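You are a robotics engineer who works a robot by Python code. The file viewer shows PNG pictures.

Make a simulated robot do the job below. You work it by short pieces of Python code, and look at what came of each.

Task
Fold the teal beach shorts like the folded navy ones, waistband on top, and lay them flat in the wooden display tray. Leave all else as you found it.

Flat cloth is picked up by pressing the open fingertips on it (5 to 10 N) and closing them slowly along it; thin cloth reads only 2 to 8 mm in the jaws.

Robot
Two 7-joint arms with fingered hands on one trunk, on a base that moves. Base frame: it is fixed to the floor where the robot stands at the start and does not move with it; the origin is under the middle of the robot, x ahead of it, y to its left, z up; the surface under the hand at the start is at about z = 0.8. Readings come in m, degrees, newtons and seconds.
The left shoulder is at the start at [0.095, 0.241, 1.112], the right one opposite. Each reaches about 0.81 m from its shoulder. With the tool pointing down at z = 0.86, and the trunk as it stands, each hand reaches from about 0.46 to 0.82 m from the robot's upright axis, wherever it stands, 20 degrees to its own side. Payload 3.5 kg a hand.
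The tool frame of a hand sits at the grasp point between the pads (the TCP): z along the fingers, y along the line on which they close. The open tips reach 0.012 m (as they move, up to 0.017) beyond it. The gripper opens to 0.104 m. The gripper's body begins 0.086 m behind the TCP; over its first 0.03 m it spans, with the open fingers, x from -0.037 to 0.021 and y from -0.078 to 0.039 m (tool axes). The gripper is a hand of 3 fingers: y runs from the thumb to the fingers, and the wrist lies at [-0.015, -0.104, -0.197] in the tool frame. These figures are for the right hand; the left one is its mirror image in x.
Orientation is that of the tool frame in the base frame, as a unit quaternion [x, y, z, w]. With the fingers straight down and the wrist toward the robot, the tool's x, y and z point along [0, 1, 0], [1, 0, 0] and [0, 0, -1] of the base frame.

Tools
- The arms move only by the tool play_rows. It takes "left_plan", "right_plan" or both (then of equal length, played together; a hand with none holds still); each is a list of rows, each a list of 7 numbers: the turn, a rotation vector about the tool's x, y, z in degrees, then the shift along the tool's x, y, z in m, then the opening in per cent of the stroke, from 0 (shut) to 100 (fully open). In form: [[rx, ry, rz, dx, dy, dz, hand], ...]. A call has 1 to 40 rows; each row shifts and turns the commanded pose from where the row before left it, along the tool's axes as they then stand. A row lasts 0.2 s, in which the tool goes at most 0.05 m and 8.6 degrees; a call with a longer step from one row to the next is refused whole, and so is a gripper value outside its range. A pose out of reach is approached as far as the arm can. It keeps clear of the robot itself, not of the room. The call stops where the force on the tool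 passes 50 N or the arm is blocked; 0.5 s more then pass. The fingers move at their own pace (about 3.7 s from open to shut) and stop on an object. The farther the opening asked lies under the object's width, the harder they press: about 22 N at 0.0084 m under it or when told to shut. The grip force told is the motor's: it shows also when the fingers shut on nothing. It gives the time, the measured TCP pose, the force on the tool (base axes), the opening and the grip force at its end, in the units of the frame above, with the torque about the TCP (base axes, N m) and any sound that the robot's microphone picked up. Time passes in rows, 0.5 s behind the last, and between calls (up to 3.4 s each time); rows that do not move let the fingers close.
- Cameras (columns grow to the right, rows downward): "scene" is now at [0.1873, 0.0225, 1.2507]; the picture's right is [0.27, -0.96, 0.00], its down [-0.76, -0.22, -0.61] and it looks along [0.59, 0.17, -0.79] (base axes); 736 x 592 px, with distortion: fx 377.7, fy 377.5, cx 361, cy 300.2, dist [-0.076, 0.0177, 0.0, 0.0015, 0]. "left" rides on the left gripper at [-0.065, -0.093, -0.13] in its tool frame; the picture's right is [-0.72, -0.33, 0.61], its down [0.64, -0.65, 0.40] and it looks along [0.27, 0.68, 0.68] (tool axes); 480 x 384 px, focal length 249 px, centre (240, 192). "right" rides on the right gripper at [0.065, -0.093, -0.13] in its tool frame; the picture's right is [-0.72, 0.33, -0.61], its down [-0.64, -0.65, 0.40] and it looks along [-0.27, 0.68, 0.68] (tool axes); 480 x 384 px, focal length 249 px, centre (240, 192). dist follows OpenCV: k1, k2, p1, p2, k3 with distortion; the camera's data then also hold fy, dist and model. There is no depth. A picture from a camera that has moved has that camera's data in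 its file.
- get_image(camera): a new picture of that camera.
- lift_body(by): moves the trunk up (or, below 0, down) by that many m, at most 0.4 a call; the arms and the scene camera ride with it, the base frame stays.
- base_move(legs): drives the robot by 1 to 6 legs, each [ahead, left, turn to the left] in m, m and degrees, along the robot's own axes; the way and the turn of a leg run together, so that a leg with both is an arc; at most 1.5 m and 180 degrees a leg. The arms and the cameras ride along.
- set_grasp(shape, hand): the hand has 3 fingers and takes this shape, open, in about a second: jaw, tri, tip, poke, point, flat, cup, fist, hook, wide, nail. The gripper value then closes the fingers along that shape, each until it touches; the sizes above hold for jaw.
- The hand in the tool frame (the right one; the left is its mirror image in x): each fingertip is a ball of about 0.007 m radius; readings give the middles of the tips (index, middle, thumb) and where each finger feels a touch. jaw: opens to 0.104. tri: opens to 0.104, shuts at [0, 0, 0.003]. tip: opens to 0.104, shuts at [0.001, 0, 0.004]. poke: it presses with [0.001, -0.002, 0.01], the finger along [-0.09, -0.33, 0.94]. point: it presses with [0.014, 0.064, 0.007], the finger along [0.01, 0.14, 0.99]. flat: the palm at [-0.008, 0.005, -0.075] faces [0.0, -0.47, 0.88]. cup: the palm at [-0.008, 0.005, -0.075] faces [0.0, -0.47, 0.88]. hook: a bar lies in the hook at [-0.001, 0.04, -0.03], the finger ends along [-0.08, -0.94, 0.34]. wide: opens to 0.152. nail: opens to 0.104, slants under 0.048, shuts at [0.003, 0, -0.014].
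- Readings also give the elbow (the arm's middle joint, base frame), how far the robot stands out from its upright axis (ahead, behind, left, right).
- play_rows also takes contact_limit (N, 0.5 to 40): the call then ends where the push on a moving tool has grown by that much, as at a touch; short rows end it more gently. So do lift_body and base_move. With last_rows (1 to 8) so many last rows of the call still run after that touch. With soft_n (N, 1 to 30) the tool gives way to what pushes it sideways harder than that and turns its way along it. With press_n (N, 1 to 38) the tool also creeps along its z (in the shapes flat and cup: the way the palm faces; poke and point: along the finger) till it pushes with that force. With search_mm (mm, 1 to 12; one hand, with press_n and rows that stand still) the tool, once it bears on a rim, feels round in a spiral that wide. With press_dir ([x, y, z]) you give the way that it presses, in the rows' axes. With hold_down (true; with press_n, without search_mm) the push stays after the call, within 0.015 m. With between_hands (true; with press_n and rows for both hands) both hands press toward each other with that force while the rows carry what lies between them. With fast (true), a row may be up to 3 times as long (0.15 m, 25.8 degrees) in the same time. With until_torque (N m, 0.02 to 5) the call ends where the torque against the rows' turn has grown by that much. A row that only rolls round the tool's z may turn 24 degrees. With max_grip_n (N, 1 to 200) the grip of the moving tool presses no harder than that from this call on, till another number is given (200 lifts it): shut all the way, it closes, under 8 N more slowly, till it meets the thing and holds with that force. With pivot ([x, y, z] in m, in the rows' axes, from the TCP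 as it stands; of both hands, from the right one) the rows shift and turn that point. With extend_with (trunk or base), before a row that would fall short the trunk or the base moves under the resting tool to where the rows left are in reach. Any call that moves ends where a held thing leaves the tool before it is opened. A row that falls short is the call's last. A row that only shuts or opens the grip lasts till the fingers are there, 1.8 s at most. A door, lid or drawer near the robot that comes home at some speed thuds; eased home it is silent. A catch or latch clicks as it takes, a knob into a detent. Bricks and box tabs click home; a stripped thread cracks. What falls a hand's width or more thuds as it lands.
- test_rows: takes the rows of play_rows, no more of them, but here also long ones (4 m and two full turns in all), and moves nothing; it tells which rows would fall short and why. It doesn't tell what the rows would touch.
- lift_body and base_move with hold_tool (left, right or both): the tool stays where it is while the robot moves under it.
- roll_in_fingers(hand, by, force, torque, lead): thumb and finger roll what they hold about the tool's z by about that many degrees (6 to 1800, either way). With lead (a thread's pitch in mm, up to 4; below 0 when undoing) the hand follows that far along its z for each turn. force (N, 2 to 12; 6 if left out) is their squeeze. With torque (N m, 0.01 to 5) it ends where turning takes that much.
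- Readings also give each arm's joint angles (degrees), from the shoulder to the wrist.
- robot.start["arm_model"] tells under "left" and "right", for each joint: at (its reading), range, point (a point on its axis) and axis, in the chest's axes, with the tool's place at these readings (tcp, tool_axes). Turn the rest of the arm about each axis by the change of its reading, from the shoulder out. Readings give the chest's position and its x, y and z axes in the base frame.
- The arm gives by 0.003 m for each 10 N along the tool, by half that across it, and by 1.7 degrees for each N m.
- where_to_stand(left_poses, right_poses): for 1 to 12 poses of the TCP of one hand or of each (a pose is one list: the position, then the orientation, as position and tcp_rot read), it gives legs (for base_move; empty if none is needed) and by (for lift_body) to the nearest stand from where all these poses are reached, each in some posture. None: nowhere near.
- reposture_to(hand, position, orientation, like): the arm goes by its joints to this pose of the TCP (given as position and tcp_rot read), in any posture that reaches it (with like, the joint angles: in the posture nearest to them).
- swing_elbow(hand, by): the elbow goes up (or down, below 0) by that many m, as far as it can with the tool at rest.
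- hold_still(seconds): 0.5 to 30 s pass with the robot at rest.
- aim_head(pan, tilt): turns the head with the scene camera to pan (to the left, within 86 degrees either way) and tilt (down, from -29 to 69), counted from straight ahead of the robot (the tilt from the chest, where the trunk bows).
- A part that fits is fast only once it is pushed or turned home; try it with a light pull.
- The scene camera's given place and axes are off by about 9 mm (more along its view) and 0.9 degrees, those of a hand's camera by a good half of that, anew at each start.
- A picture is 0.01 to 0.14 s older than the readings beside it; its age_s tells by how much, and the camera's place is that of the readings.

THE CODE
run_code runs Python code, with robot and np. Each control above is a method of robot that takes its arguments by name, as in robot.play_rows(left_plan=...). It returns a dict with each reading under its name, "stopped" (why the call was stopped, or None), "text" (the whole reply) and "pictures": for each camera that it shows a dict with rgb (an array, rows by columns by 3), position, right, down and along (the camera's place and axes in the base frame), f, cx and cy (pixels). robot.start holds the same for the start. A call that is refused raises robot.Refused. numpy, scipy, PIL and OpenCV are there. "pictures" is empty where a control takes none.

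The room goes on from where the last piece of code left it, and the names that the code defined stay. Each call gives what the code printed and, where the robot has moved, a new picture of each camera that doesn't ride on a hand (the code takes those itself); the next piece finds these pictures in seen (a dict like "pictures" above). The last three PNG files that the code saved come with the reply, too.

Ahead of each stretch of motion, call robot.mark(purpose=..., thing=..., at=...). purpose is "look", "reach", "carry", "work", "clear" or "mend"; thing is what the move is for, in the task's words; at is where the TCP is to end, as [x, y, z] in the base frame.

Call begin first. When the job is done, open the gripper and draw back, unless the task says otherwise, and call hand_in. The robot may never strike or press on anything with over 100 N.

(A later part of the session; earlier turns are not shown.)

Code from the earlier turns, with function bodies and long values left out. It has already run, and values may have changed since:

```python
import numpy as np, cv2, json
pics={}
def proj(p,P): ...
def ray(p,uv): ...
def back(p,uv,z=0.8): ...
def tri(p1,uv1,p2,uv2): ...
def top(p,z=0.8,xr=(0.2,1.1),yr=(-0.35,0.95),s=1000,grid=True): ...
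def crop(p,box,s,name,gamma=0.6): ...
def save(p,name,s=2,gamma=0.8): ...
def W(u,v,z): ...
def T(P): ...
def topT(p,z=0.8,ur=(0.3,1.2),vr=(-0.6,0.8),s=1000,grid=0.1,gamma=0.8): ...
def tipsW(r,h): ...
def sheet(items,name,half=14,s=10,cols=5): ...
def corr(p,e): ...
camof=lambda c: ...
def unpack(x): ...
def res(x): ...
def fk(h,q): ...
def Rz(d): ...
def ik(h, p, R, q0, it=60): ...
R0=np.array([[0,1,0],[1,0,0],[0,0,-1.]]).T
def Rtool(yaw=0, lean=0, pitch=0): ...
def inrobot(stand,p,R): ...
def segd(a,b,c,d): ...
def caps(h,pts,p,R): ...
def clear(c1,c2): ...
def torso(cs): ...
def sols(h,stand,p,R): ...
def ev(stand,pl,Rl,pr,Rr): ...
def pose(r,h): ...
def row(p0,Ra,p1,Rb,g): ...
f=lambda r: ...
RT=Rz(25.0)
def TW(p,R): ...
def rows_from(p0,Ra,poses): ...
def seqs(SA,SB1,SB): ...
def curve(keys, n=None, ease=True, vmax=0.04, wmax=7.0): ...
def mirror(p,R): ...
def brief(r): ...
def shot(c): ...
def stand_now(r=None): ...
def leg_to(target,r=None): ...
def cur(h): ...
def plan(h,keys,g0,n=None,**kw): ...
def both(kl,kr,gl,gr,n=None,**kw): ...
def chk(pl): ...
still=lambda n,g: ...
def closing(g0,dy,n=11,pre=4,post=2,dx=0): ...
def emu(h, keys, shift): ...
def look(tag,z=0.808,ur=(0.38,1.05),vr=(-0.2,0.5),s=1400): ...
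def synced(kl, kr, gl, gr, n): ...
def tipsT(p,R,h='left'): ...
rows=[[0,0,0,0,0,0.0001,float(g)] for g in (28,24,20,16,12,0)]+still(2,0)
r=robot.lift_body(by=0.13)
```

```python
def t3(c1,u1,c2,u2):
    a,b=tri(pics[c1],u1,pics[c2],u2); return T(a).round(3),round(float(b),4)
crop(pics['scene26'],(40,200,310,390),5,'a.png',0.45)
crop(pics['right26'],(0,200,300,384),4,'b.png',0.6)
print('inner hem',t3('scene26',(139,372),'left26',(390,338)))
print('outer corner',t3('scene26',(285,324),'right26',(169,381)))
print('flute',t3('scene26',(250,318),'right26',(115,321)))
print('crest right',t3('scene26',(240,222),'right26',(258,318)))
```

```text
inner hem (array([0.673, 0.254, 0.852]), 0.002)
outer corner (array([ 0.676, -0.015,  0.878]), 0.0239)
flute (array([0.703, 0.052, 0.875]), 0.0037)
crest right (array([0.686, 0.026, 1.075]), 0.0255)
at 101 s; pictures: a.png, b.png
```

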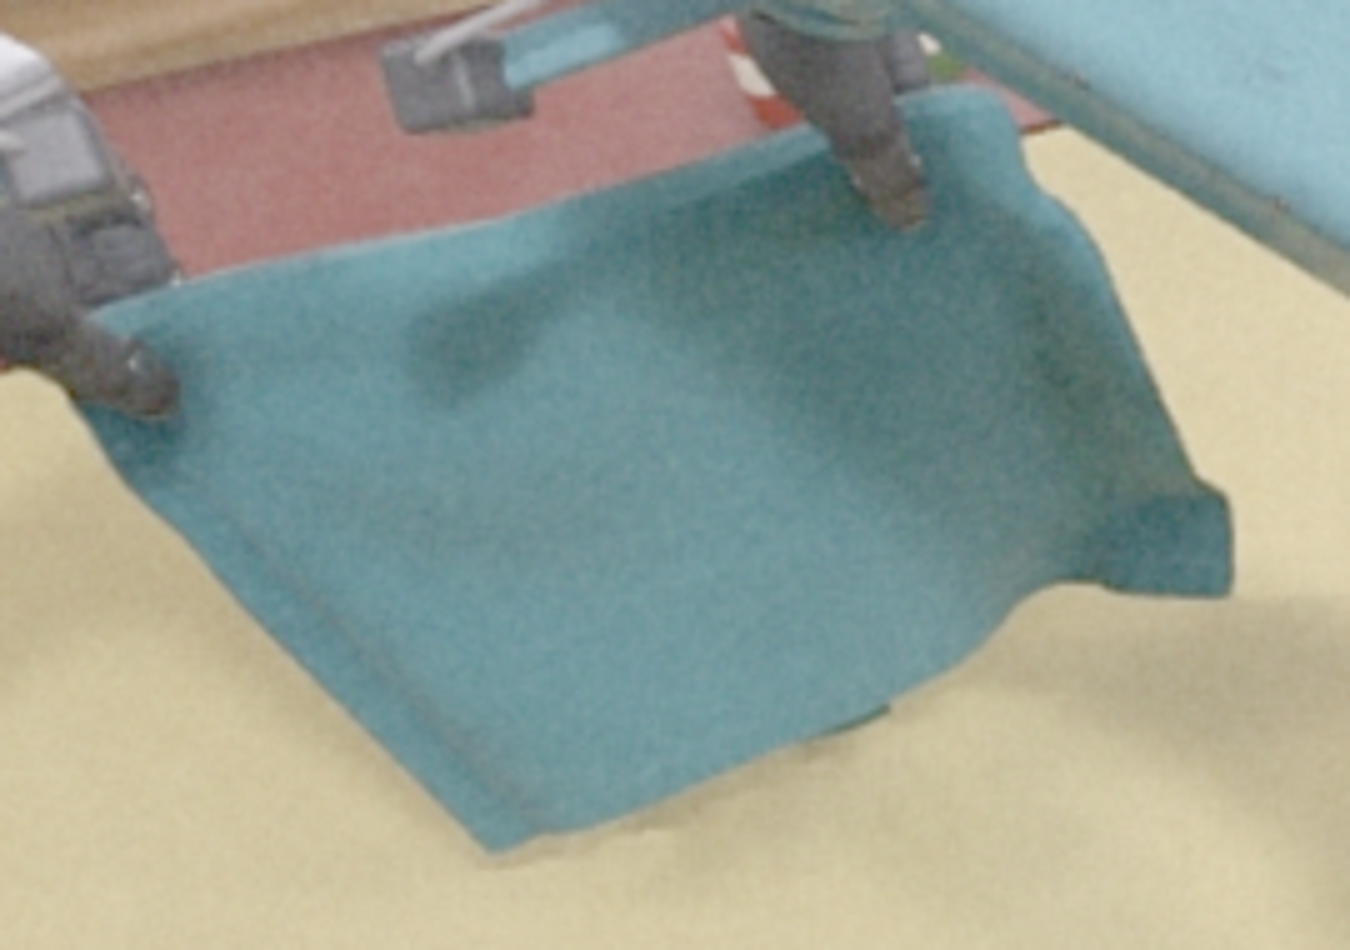

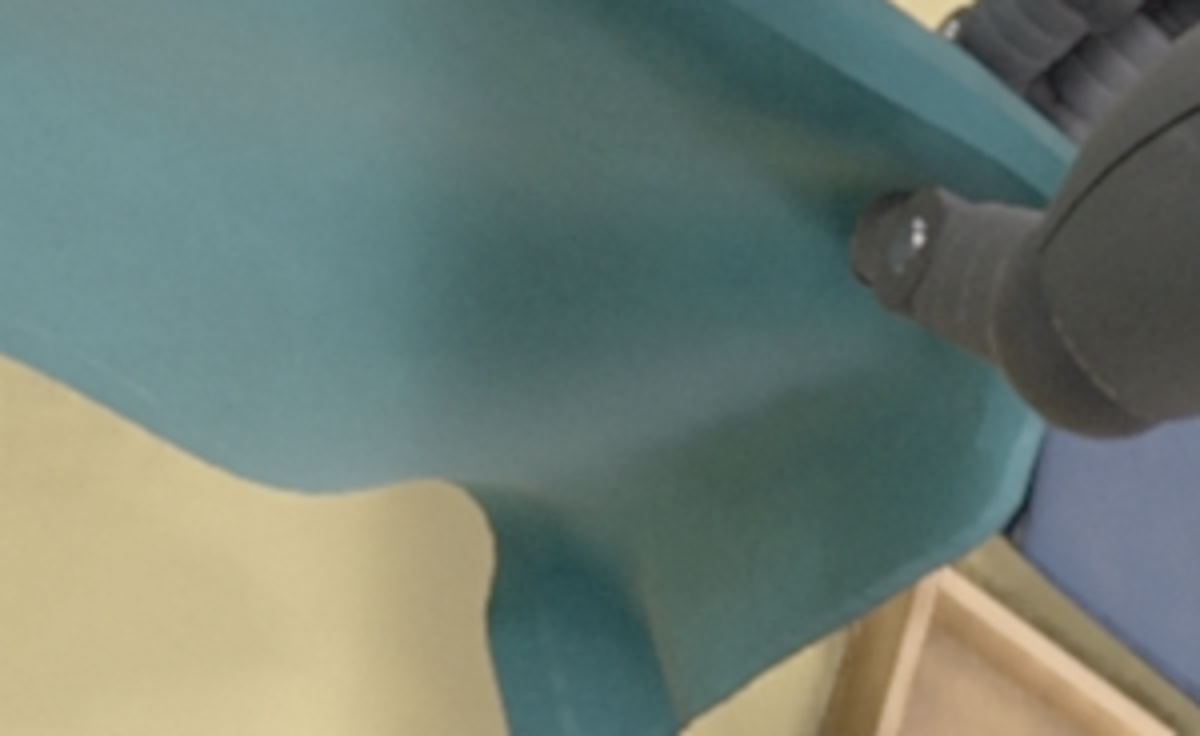

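```python
CP=np.array([0.035,0,1.248]); a_=np.radians(5.54); CA=np.array([[np.cos(a_),0,-np.sin(a_)],[0,1,0],[np.sin(a_),0,np.cos(a_)]]).T
PI=32
kl=[([0.718,0.235,1.085],Rtool(yaw=2,pitch=14),0),([0.735,0.12,1.095],Rtool(yaw=1,pitch=24),0),([0.75,0.018,1.095],Rtool(yaw=0,pitch=PI),0)]
kr=[([0.722,0.023,1.08],Rtool(yaw=2,pitch=14),0),([0.739,-0.0915,1.083],Rtool(yaw=1,pitch=24),0),([0.754,-0.193,1.08],Rtool(yaw=0,pitch=PI),0)]
sh=(-0.03,-0.189)
# dry run of the later lay-down as seen from the next stand
fl=[([0.76,-0.171,1.01],Rtool(pitch=PI),0),([0.62,-0.171,0.91],Rtool(pitch=PI),0),([0.52,-0.171,0.835],Rtool(pitch=PI),0),([0.46,-0.171,0.93],Rtool(pitch=PI),0)]
fr=[([k[0][0],-0.383,k[0][2]],k[1],0) for k in fl]
chk(synced(kl+emu('left',fl,sh),kr+emu('right',fr,sh),0,0,36))
s=stand_now()
for a,b in zip(fl,fr): print(ev((s[0]+sh[0],s[1]+sh[1],s[2]),a[0],a[1],b[0],b[1]))
pl_=synced(kl,kr,0,0,16)
assert chk(pl_)
robot.mark(purpose='carry',thing='teal beach shorts',at=list(TW([0.525,-0.171,0.835],R0)[0].round(3)))
r=robot.play_rows(**pl_); brief(r)
assert r['stopped'] is None
r=robot.base_move(legs=[leg_to((s[0]+sh[0],s[1]+sh[1],s[2]))]); brief(r); print(stand_now(),T(r['right_elbow']))
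look('27',z=0.838,vr=(-0.6,0.0),s=1400)
```

```text
every row is in reach
(np.float64(0.03199999999999997), array([ 54., -20., -23.,  52., -36., -46.,  42.]), array([ 57.,  33., -51.,  80.,   8., -45.,  53.]))
(np.float64(0.025907174789239214), array([ 37.,   1., -58.,  84., -34., -65.,  67.]), array([ 31.,  45., -50., 106., -15., -50.,  73.]))
(np.float64(-0.055), array([ -3., -20., -28.,  90., -68., -34.,  51.]), array([ 11.,  47., -50., 112., -38., -50.,  88.]))
(np.float64(-0.055), array([-14., -20., -40., 115., -61., -46.,  33.]), array([ 14.,  62., -56., 138., -31., -67.,  87.]))
every row is in reach
t 108.0 stopped None base [0.0513, 0.0654, 25.9] T [0.074 0.038]
  left [0.7495 0.0178 1.0951] F [1.4, -0.5, -0.6] open 0.01 grip 22.0 q [73.6, 0.6, -64.0, 73.6, -0.4, -72.3, 63.7]
  right [ 0.7535 -0.1937  1.0812] F [0.5, 2.2, -2.7] open 0.0085 grip 22.5 q [52.9, 32.5, -34.8, 95.7, 13.2, -60.1, 38.7]
t 110.0 stopped None base [0.108, -0.1235, 26.3] T [ 0.046 -0.158]
  left [ 0.7198 -0.1759  1.0957] F [1.4, -0.5, -0.8] open 0.01 grip 22.4 q [73.6, 0.6, -64.0, 73.6, -0.4, -72.3, 63.7]
  right [ 0.7247 -0.3873  1.0811] F [0.7, 1.5, -3.1] open 0.0085 grip 22.1 q [52.9, 32.5, -34.8, 95.7, 13.1, -60.2, 38.7]
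(np.float64(0.04568788567498181), np.float64(-0.15757178396702182), 1.3000000000000007) [ 0.31545117 -0.54210659  1.084     ]
at 111 s; pictures: scene, t0.png, l.png, r.png
```

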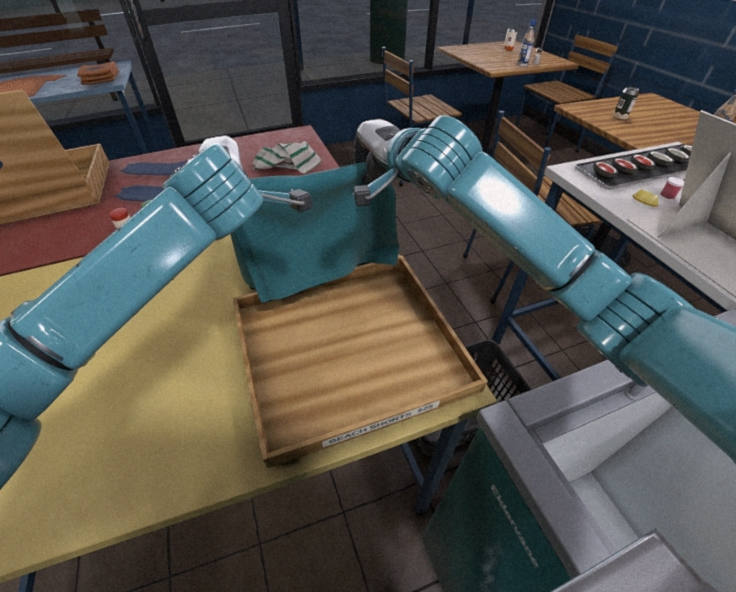

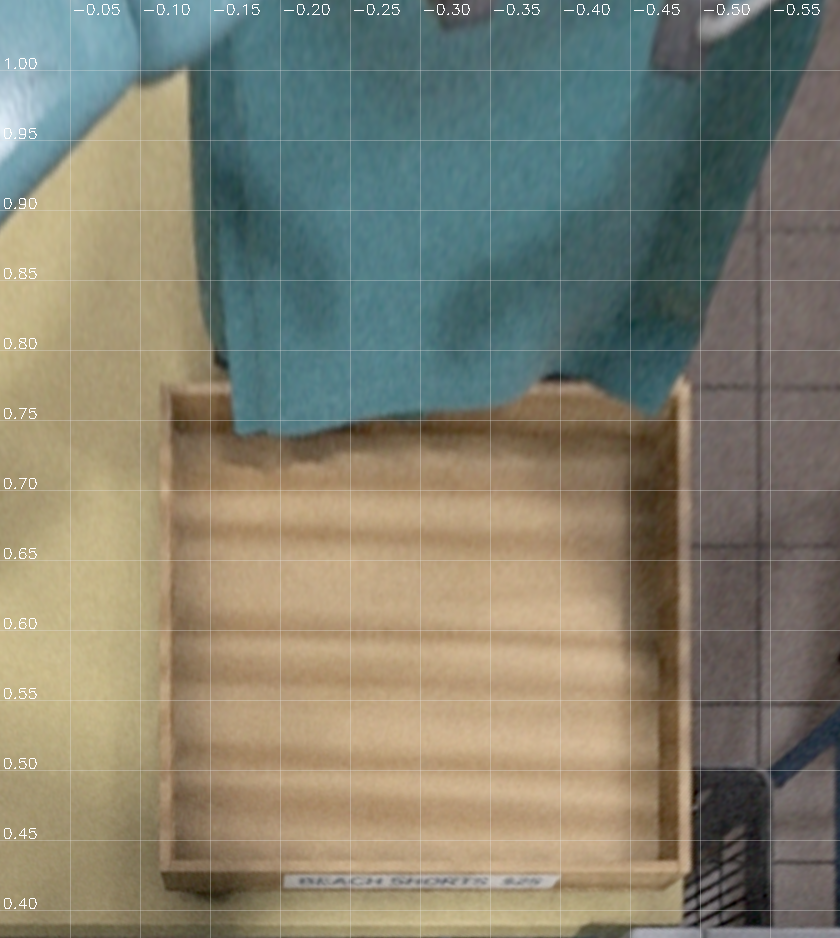

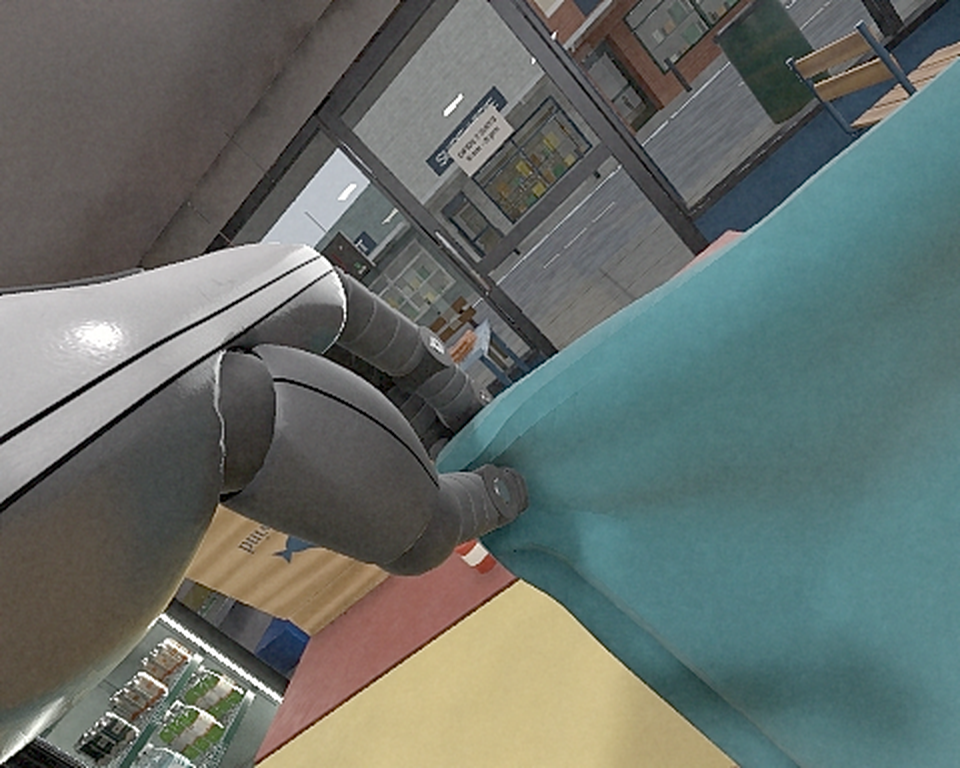

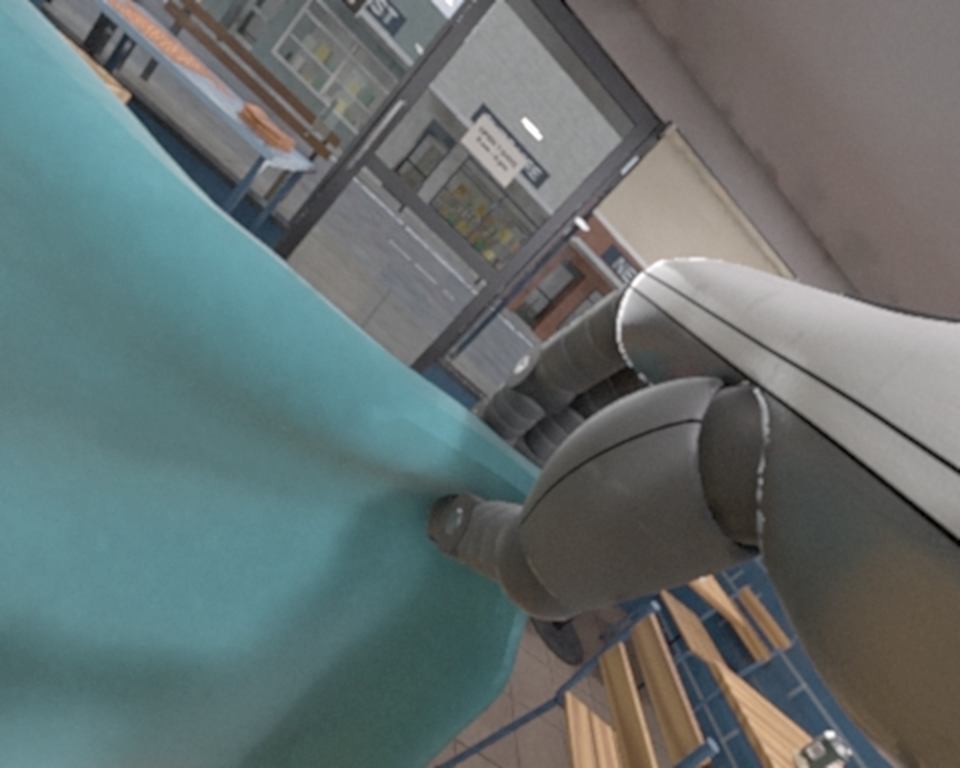

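```python
kl=[([0.742,-0.171,1.065],Rtool(pitch=PI),0),([0.748,-0.170,1.03],Rtool(pitch=PI),0)]
kr=[([0.746,-0.3825,1.05],Rtool(pitch=PI),0),([0.752,-0.381,1.014],Rtool(pitch=PI),0)]
pl_=synced(kl,kr,0,0,9)
assert chk(pl_)
r=robot.play_rows(**pl_); brief(r)
look('28',z=0.812,vr=(-0.6,0.0),s=1400)
crop(pics['scene27'],(215,190,435,340),5,'l.png',0.5)
crop(pics['scene28'],(215,190,435,340),5,'r.png',0.5)
```

```text
every row is in reach
t 114.7 stopped None base [0.1081, -0.124, 26.3] T [ 0.046 -0.158]
  left [ 0.7478 -0.1696  1.0296] F [1.0, -0.5, -0.7] open 0.01 grip 22.0 q [69.5, -1.5, -65.2, 61.1, -5.4, -59.8, 67.2]
  right [ 0.7519 -0.3808  1.0138] F [1.0, 2.0, -2.1] open 0.0085 grip 21.7 q [49.7, 27.2, -36.1, 83.7, 5.6, -48.7, 40.5]
at 115 s; pictures: scene, t0.png, l.png, r.png
```

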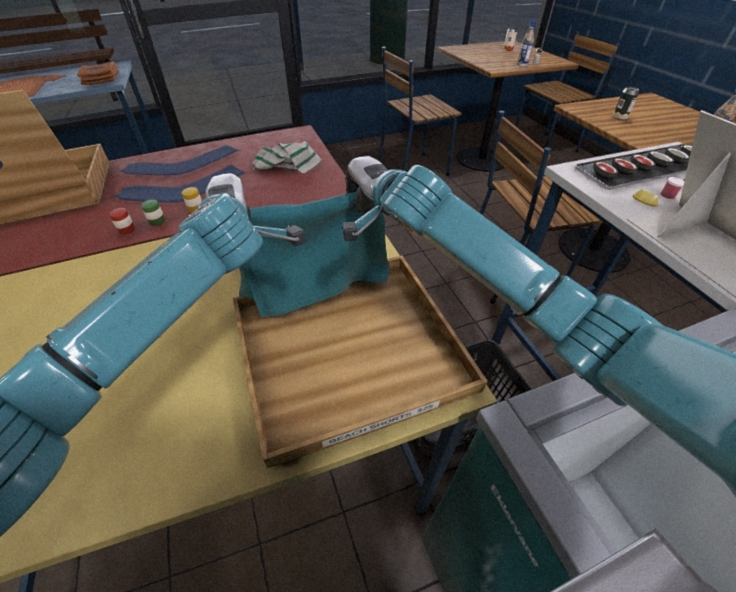

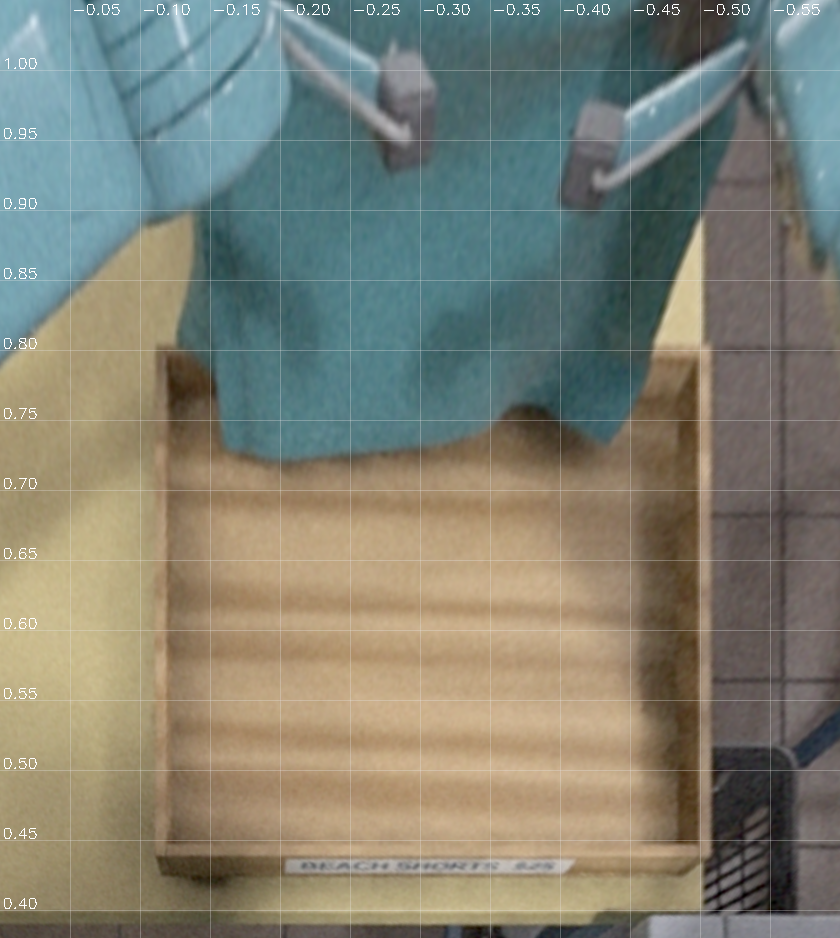

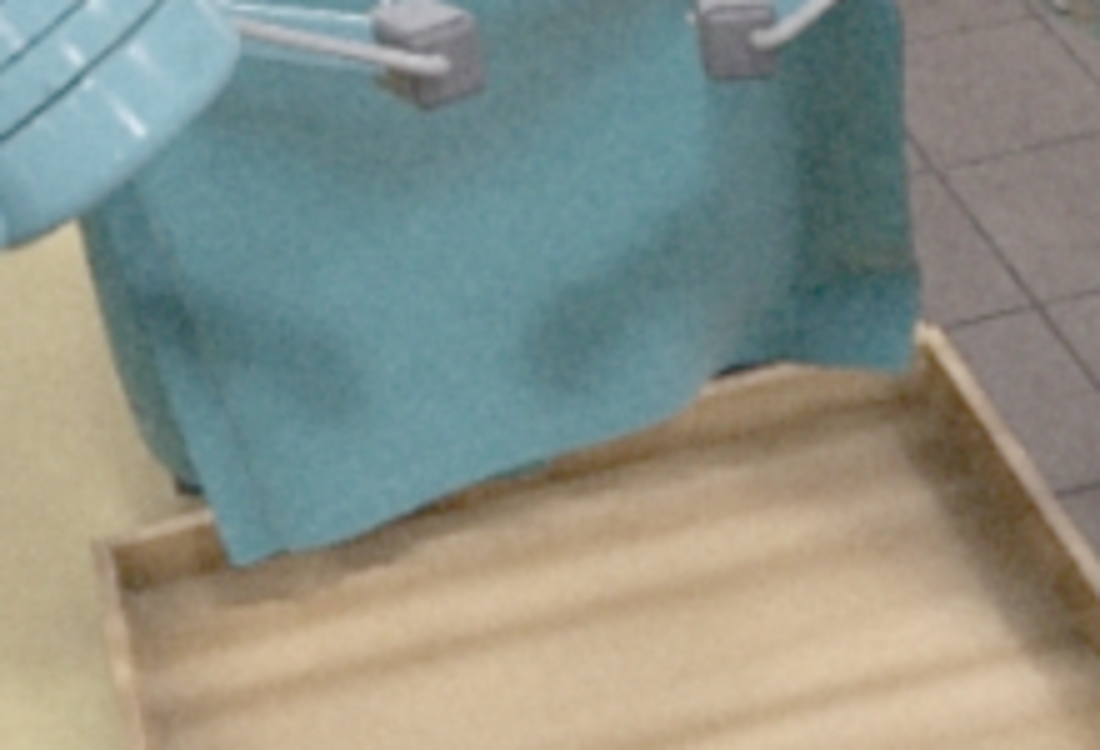

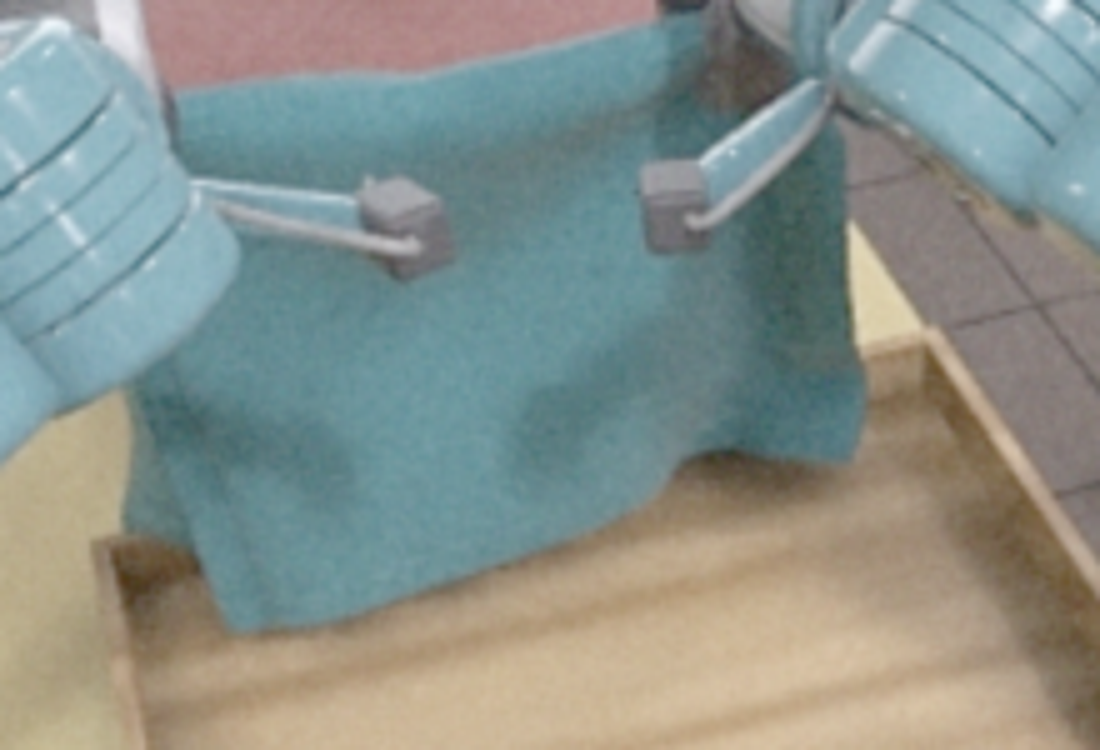

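```python
q=dict(pics['scene27']); q['position']=q['position']+RT@[0.028,0.0063,-0.0665]
for a,b in [((262.6,303.6),(261,316.4)),((396.5,264.5),(385.5,282.5)),((371,263),(357,280.5))]:
    X,e=tri(q,a,pics['scene28'],b); print(T(X).round(3),round(e,4))
kl=[([0.735,-0.173,1.017],Rtool(pitch=PI),0),([0.70,-0.177,1.002],Rtool(pitch=PI),0),([0.655,-0.179,0.982],Rtool(pitch=PI),0)]
kr=[([0.739,-0.384,1.001],Rtool(pitch=PI),0),([0.704,-0.388,0.985],Rtool(pitch=PI),0),([0.659,-0.390,0.966],Rtool(pitch=PI),0)]
pl_=synced(kl,kr,0,0,9)
assert chk(pl_)
r=robot.play_rows(**pl_); brief(r); print(T(r['right_elbow']),T(r['left_elbow']))
look('29',z=0.812,vr=(-0.6,0.0),s=1400)
crop(pics['scene29'],(215,190,455,380),5,'r.png',0.5)
```

```text
[ 0.743 -0.162  0.795] 0.0051
[ 0.66  -0.403  0.887] 0.0004
[ 0.617 -0.334  0.951] 0.0082
every row is in reach
t 118.6 stopped None base [0.1081, -0.124, 26.3] T [ 0.046 -0.158]
  left [ 0.6548 -0.1793  0.9821] F [0.7, -0.4, -0.1] open 0.01 grip 22.1 q [57.7, 4.9, -70.2, 84.6, -14.6, -73.6, 73.4]
  right [ 0.6588 -0.3898  0.9663] F [1.5, 1.3, -2.0] open 0.0085 grip 22.2 q [30.8, 35.3, -32.8, 105.0, -2.7, -51.9, 48.8]
[ 0.23667811 -0.55723287  1.025     ] [0.33810174 0.08618709 1.067     ]
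at 119 s; pictures: scene, t0.png, l.png, r.png
```

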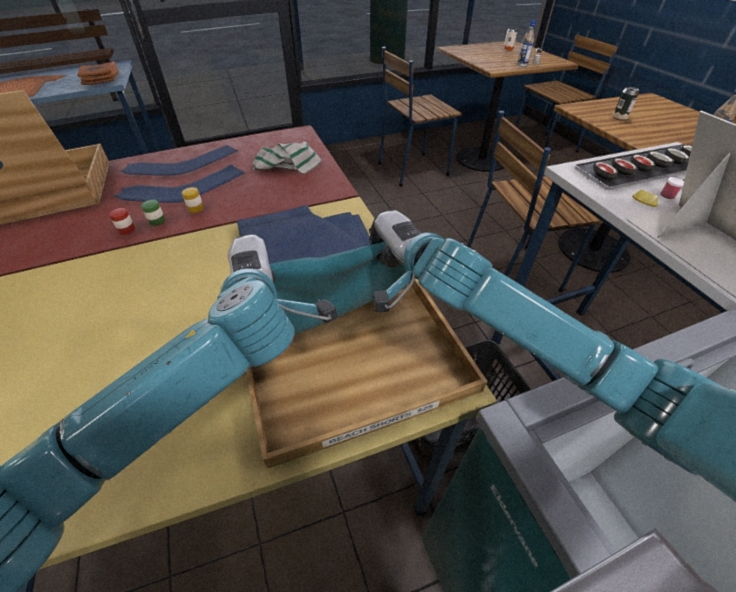

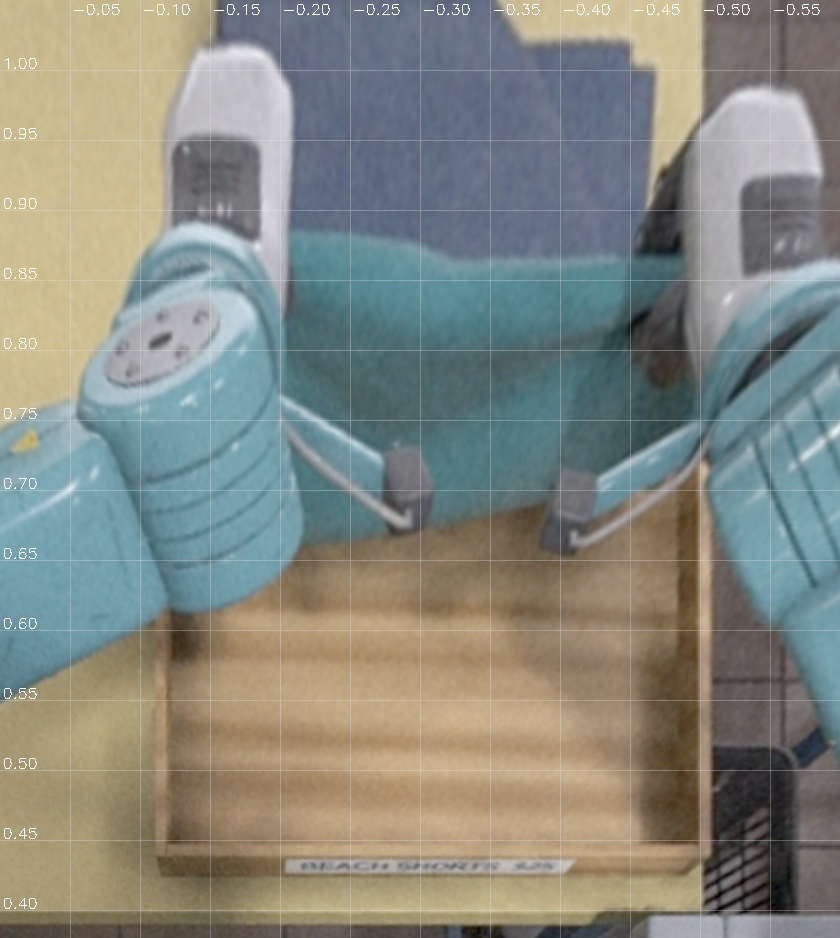

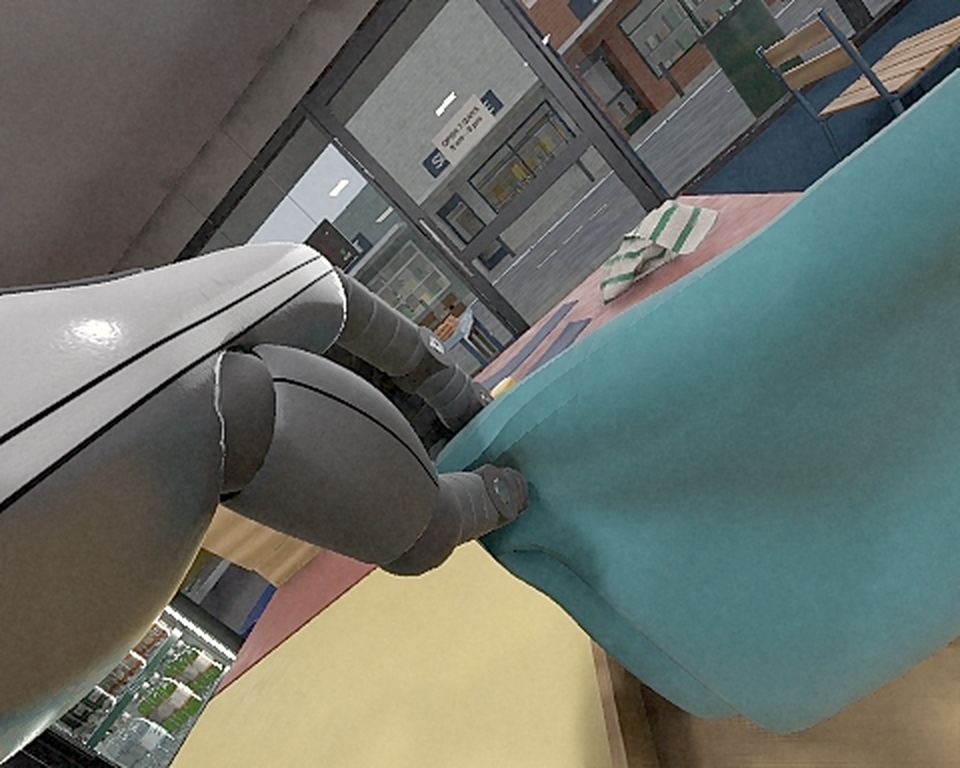

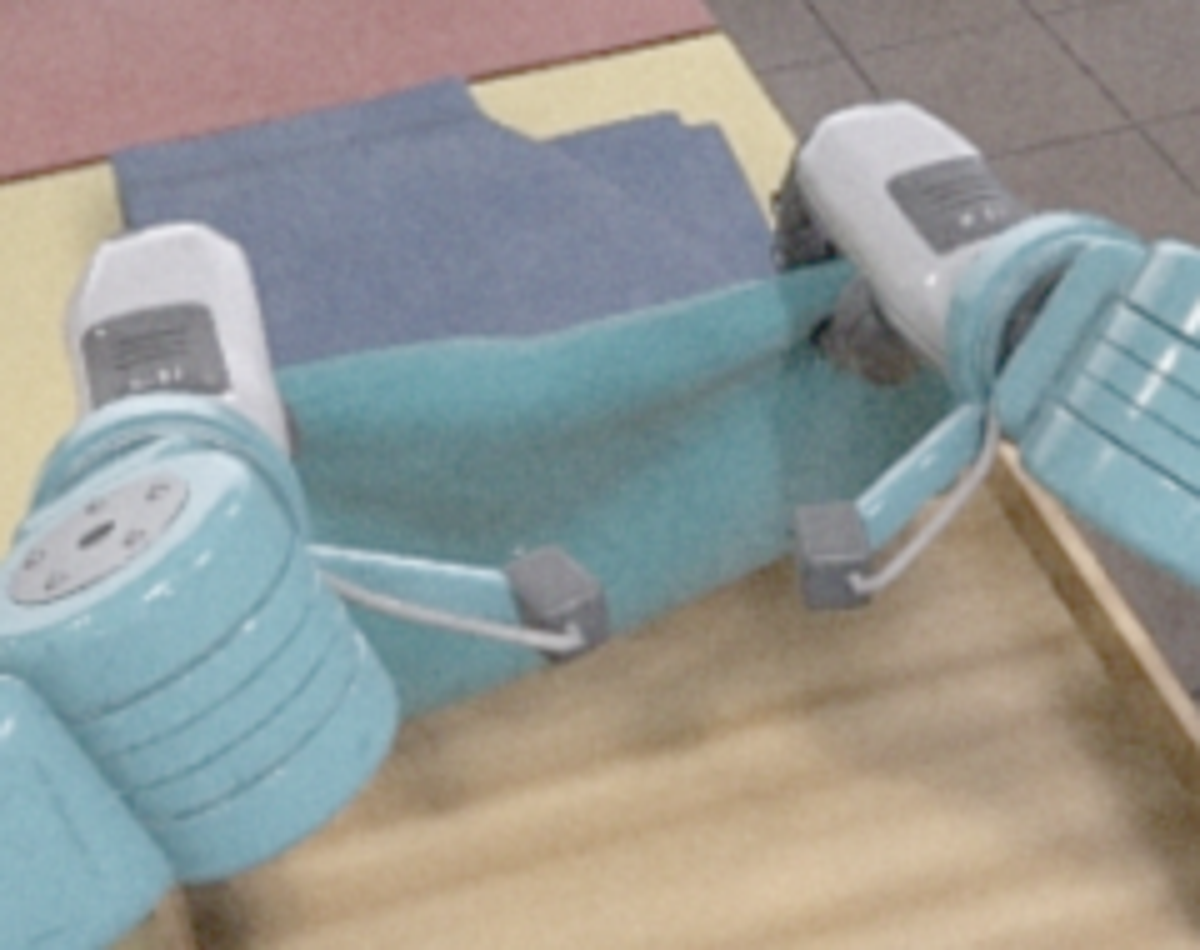

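```python
crop(pics['left29'],(230,240,480,384),5,'a.png',0.5)
save(pics['right29'],'b.png',gamma=0.55)
print(T(back(pics['left29'],[(393,368),(355,359),(440,345),(479,320)],0.818)).round(3))
```

```text
[[ 0.654 -0.188  0.818]
 [ 0.673 -0.162  0.818]
 [ 0.654 -0.228  0.818]
 [ 0.657 -0.26   0.818]]
at 119 s; pictures: a.png, b.png
```

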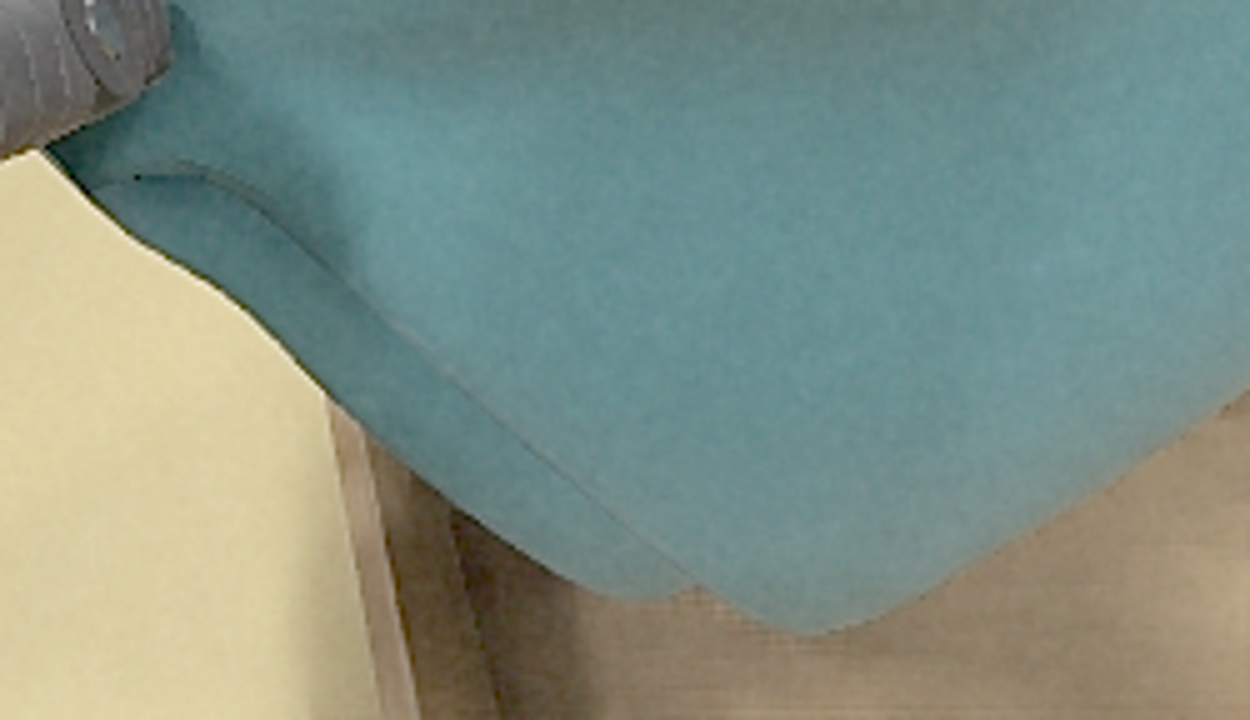

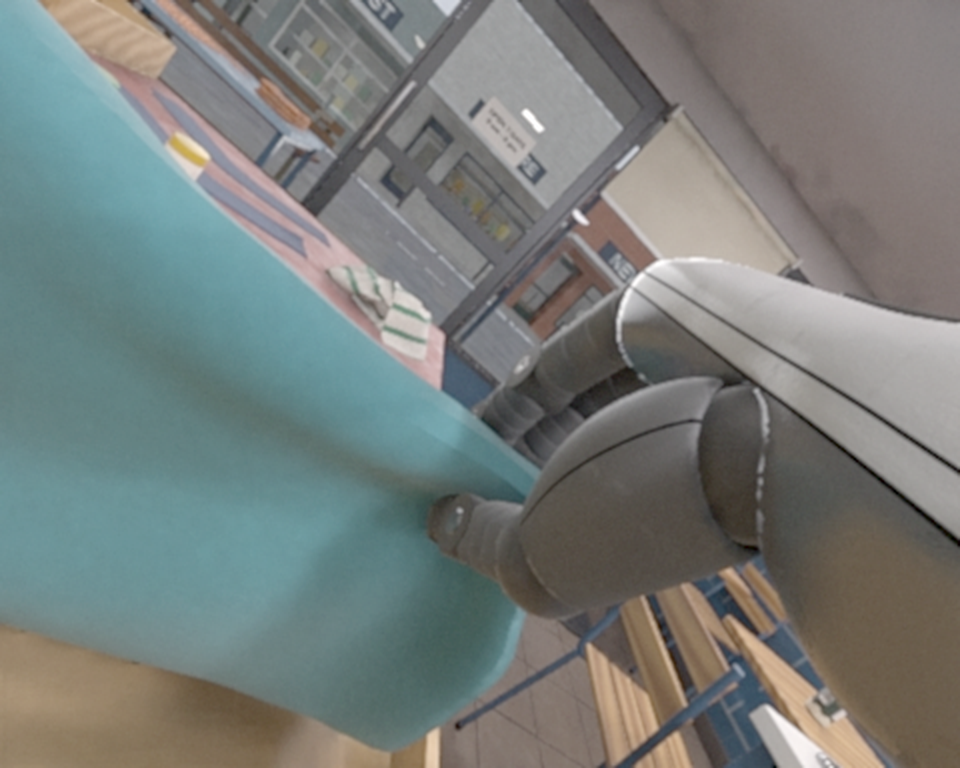

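```python
print('right edge',T(back(pics['right29'],[(195,375)],0.83)).round(3))
kl=[([0.61,-0.179,0.942],Rtool(pitch=PI),0),([0.565,-0.179,0.897],Rtool(pitch=PI),0),([0.535,-0.179,0.868],Rtool(pitch=PI),0)]
kr=[([0.614,-0.3895,0.93],Rtool(pitch=PI),0),([0.568,-0.3895,0.892],Rtool(pitch=PI),0),([0.537,-0.390,0.866],Rtool(pitch=PI),0)]
pl_=synced(kl,kr,0,0,12)
assert chk(pl_)
r=robot.play_rows(**pl_); brief(r); print(T(r['right_elbow']),T(r['left_elbow']))
look('30',z=0.825,vr=(-0.6,0.0),s=1400)
```

```text
right edge [[ 0.684 -0.47   0.83 ]]
every row is in reach
t 121.7 stopped None base [0.1081, -0.124, 26.3] T [ 0.046 -0.158]
  left [ 0.535  -0.1789  0.8686] F [1.6, -0.9, 0.2] open 0.01 grip 21.6 q [41.7, 9.4, -82.3, 94.1, -31.5, -80.4, 86.0]
  right [ 0.5368 -0.3909  0.8659] F [1.3, 2.2, -2.3] open 0.0085 grip 22.1 q [1.7, 36.5, -28.3, 115.4, -26.9, -43.8, 62.9]
[ 0.11525239 -0.5668138   0.993     ] [0.27490448 0.10682943 1.002     ]
at 122 s; pictures: scene, t0.png, l.png, r.png
```

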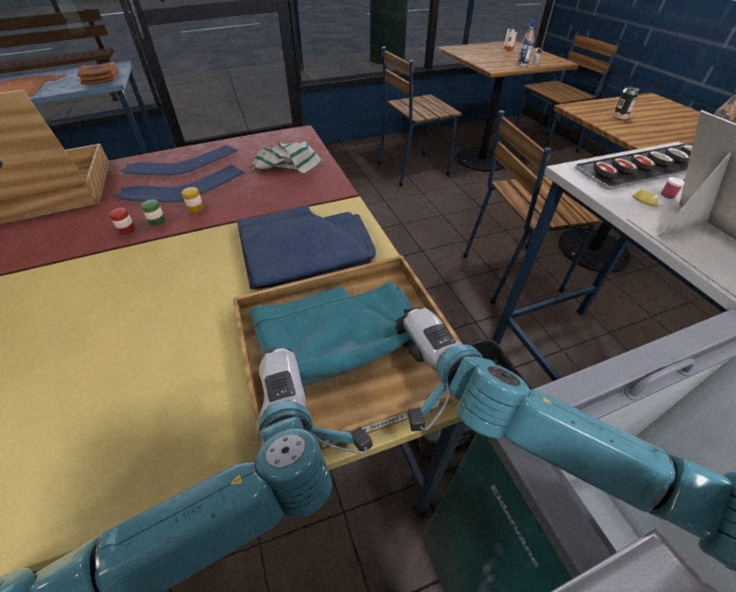

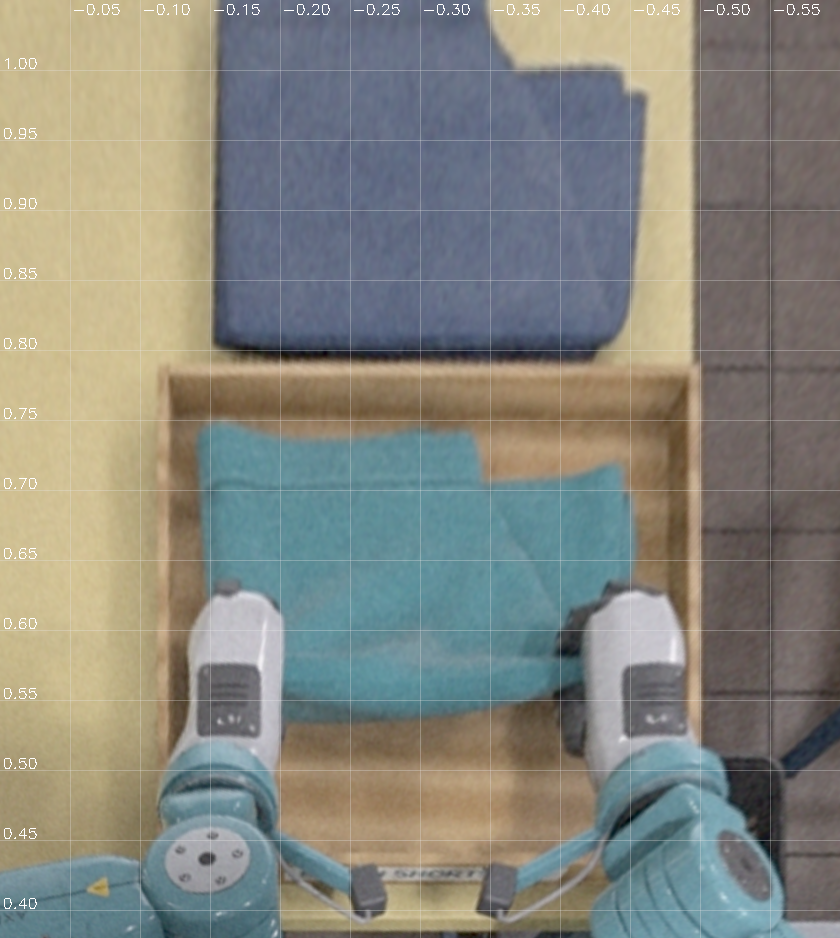

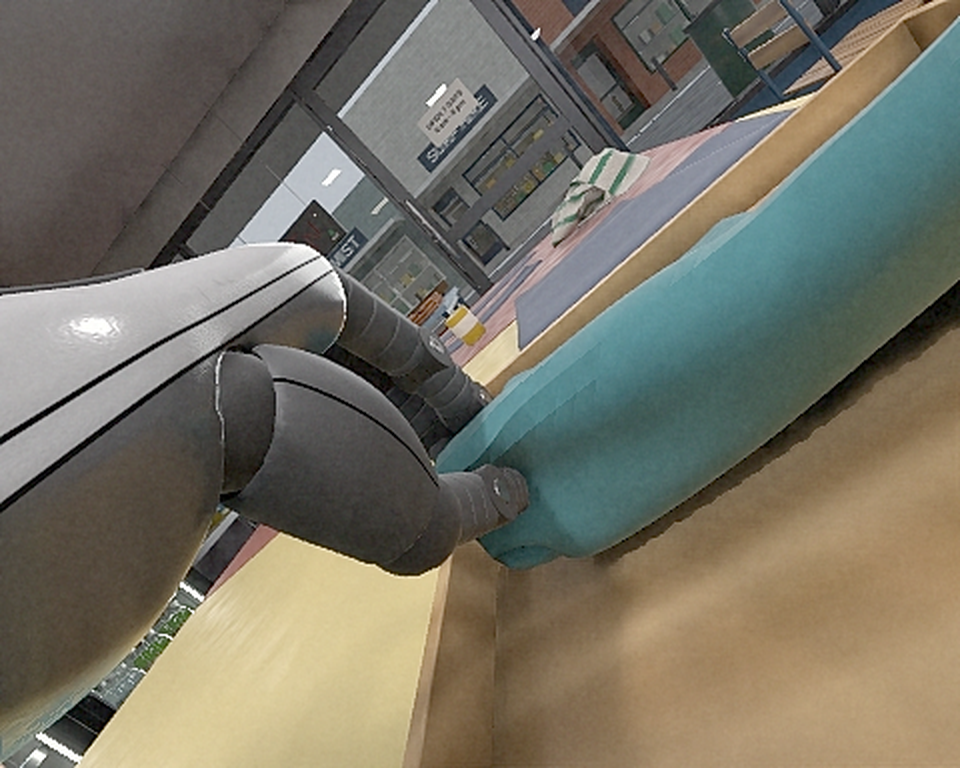

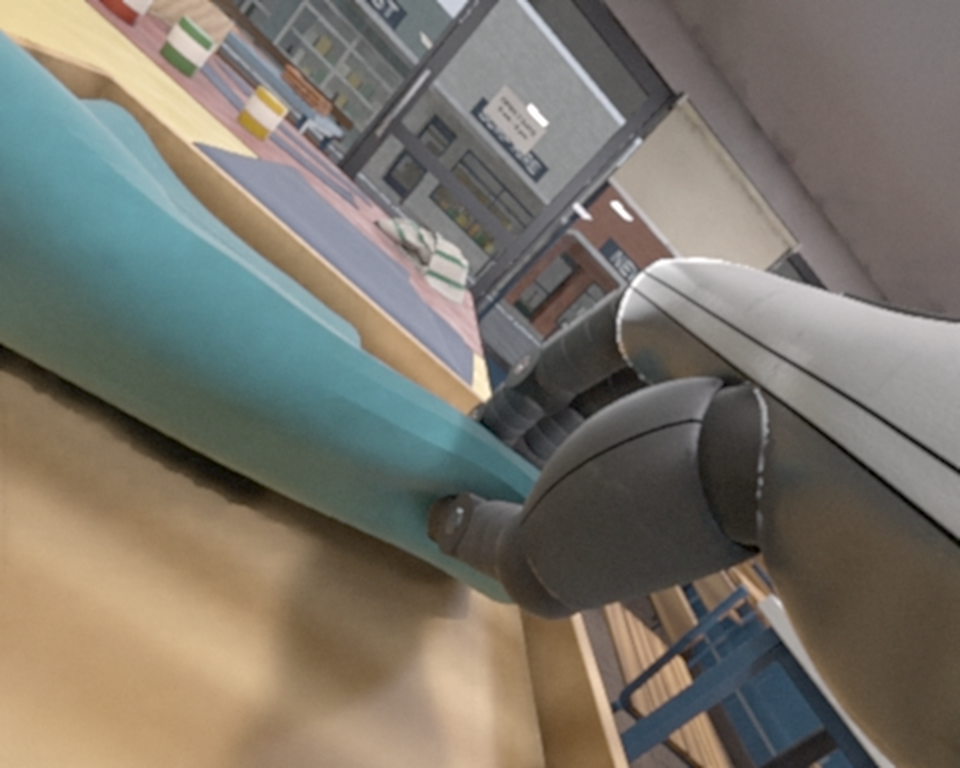

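```python
kl=[([0.503,-0.179,0.839],Rtool(pitch=PI),0)]
kr=[([0.507,-0.390,0.839],Rtool(pitch=PI),0)]
pl_=synced(kl,kr,0,0,5)
assert chk(pl_)
r=robot.play_rows(**pl_,contact_limit=5); brief(r); print(T(r['right_elbow']),T(r['left_elbow']))
if r['stopped'] is None:
    kl=[([0.488,-0.179,0.858],Rtool(pitch=29),45),([0.474,-0.176,0.90],Rtool(pitch=24),55),([0.475,-0.13,0.99],Rtool(pitch=15),70),([0.48,-0.05,1.03],Rtool(pitch=12),85)]
    kr=[([0.492,-0.390,0.858],Rtool(pitch=29),45),([0.478,-0.392,0.90],Rtool(pitch=24),55),([0.48,-0.42,0.99],Rtool(pitch=15),70),([0.49,-0.48,1.03],Rtool(pitch=12),85)]
    a=synced(kl,kr,38,38,14)
    pre=[[0,0,0,0,0,0,g] for g in (14,20,26,32,38)]
    pl_={k:pre+v for k,v in a.items()}
    if chk(pl_):
        robot.mark(purpose='clear',thing='teal beach shorts',at=list(TW(kl[-1][0],R0)[0].round(3)))
        r=robot.play_rows(**pl_); brief(r)
look('31',z=0.825,vr=(-0.6,0.0),ur=(0.38,1.12),s=1400)
```

```text
every row is in reach
t 124.1 stopped None base [0.1081, -0.124, 26.3] T [ 0.046 -0.158]
  left [ 0.5037 -0.1787  0.8387] F [1.5, 0.2, 0.7] open 0.01 grip 22.2 q [37.2, 9.8, -85.1, 93.4, -36.8, -80.7, 89.1]
  right [ 0.5075 -0.3901  0.8393] F [1.8, 1.9, -2.0] open 0.0085 grip 22.4 q [-5.4, 34.3, -26.5, 114.8, -34.8, -39.8, 66.7]
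[ 0.08280852 -0.55830525  0.988     ] [0.25381999 0.10893764 0.988     ]
every row is in reach
t 130.1 stopped None base [0.1081, -0.124, 26.3] T [ 0.046 -0.158]
  left [ 0.4785 -0.0495  1.0297] F [0.0, 0.0, 0.3] open 0.0882 grip 0.1 q [46.6, 24.9, -51.6, 136.0, 9.4, -110.3, 58.4]
  right [ 0.4908 -0.4796  1.0306] F [0.1, 0.0, -0.5] open 0.0902 grip 0.1 q [9.7, 67.4, -3.9, 137.0, 39.1, -72.4, 47.5]
at 130 s; pictures: scene, t0.png, l.png, r.png
```

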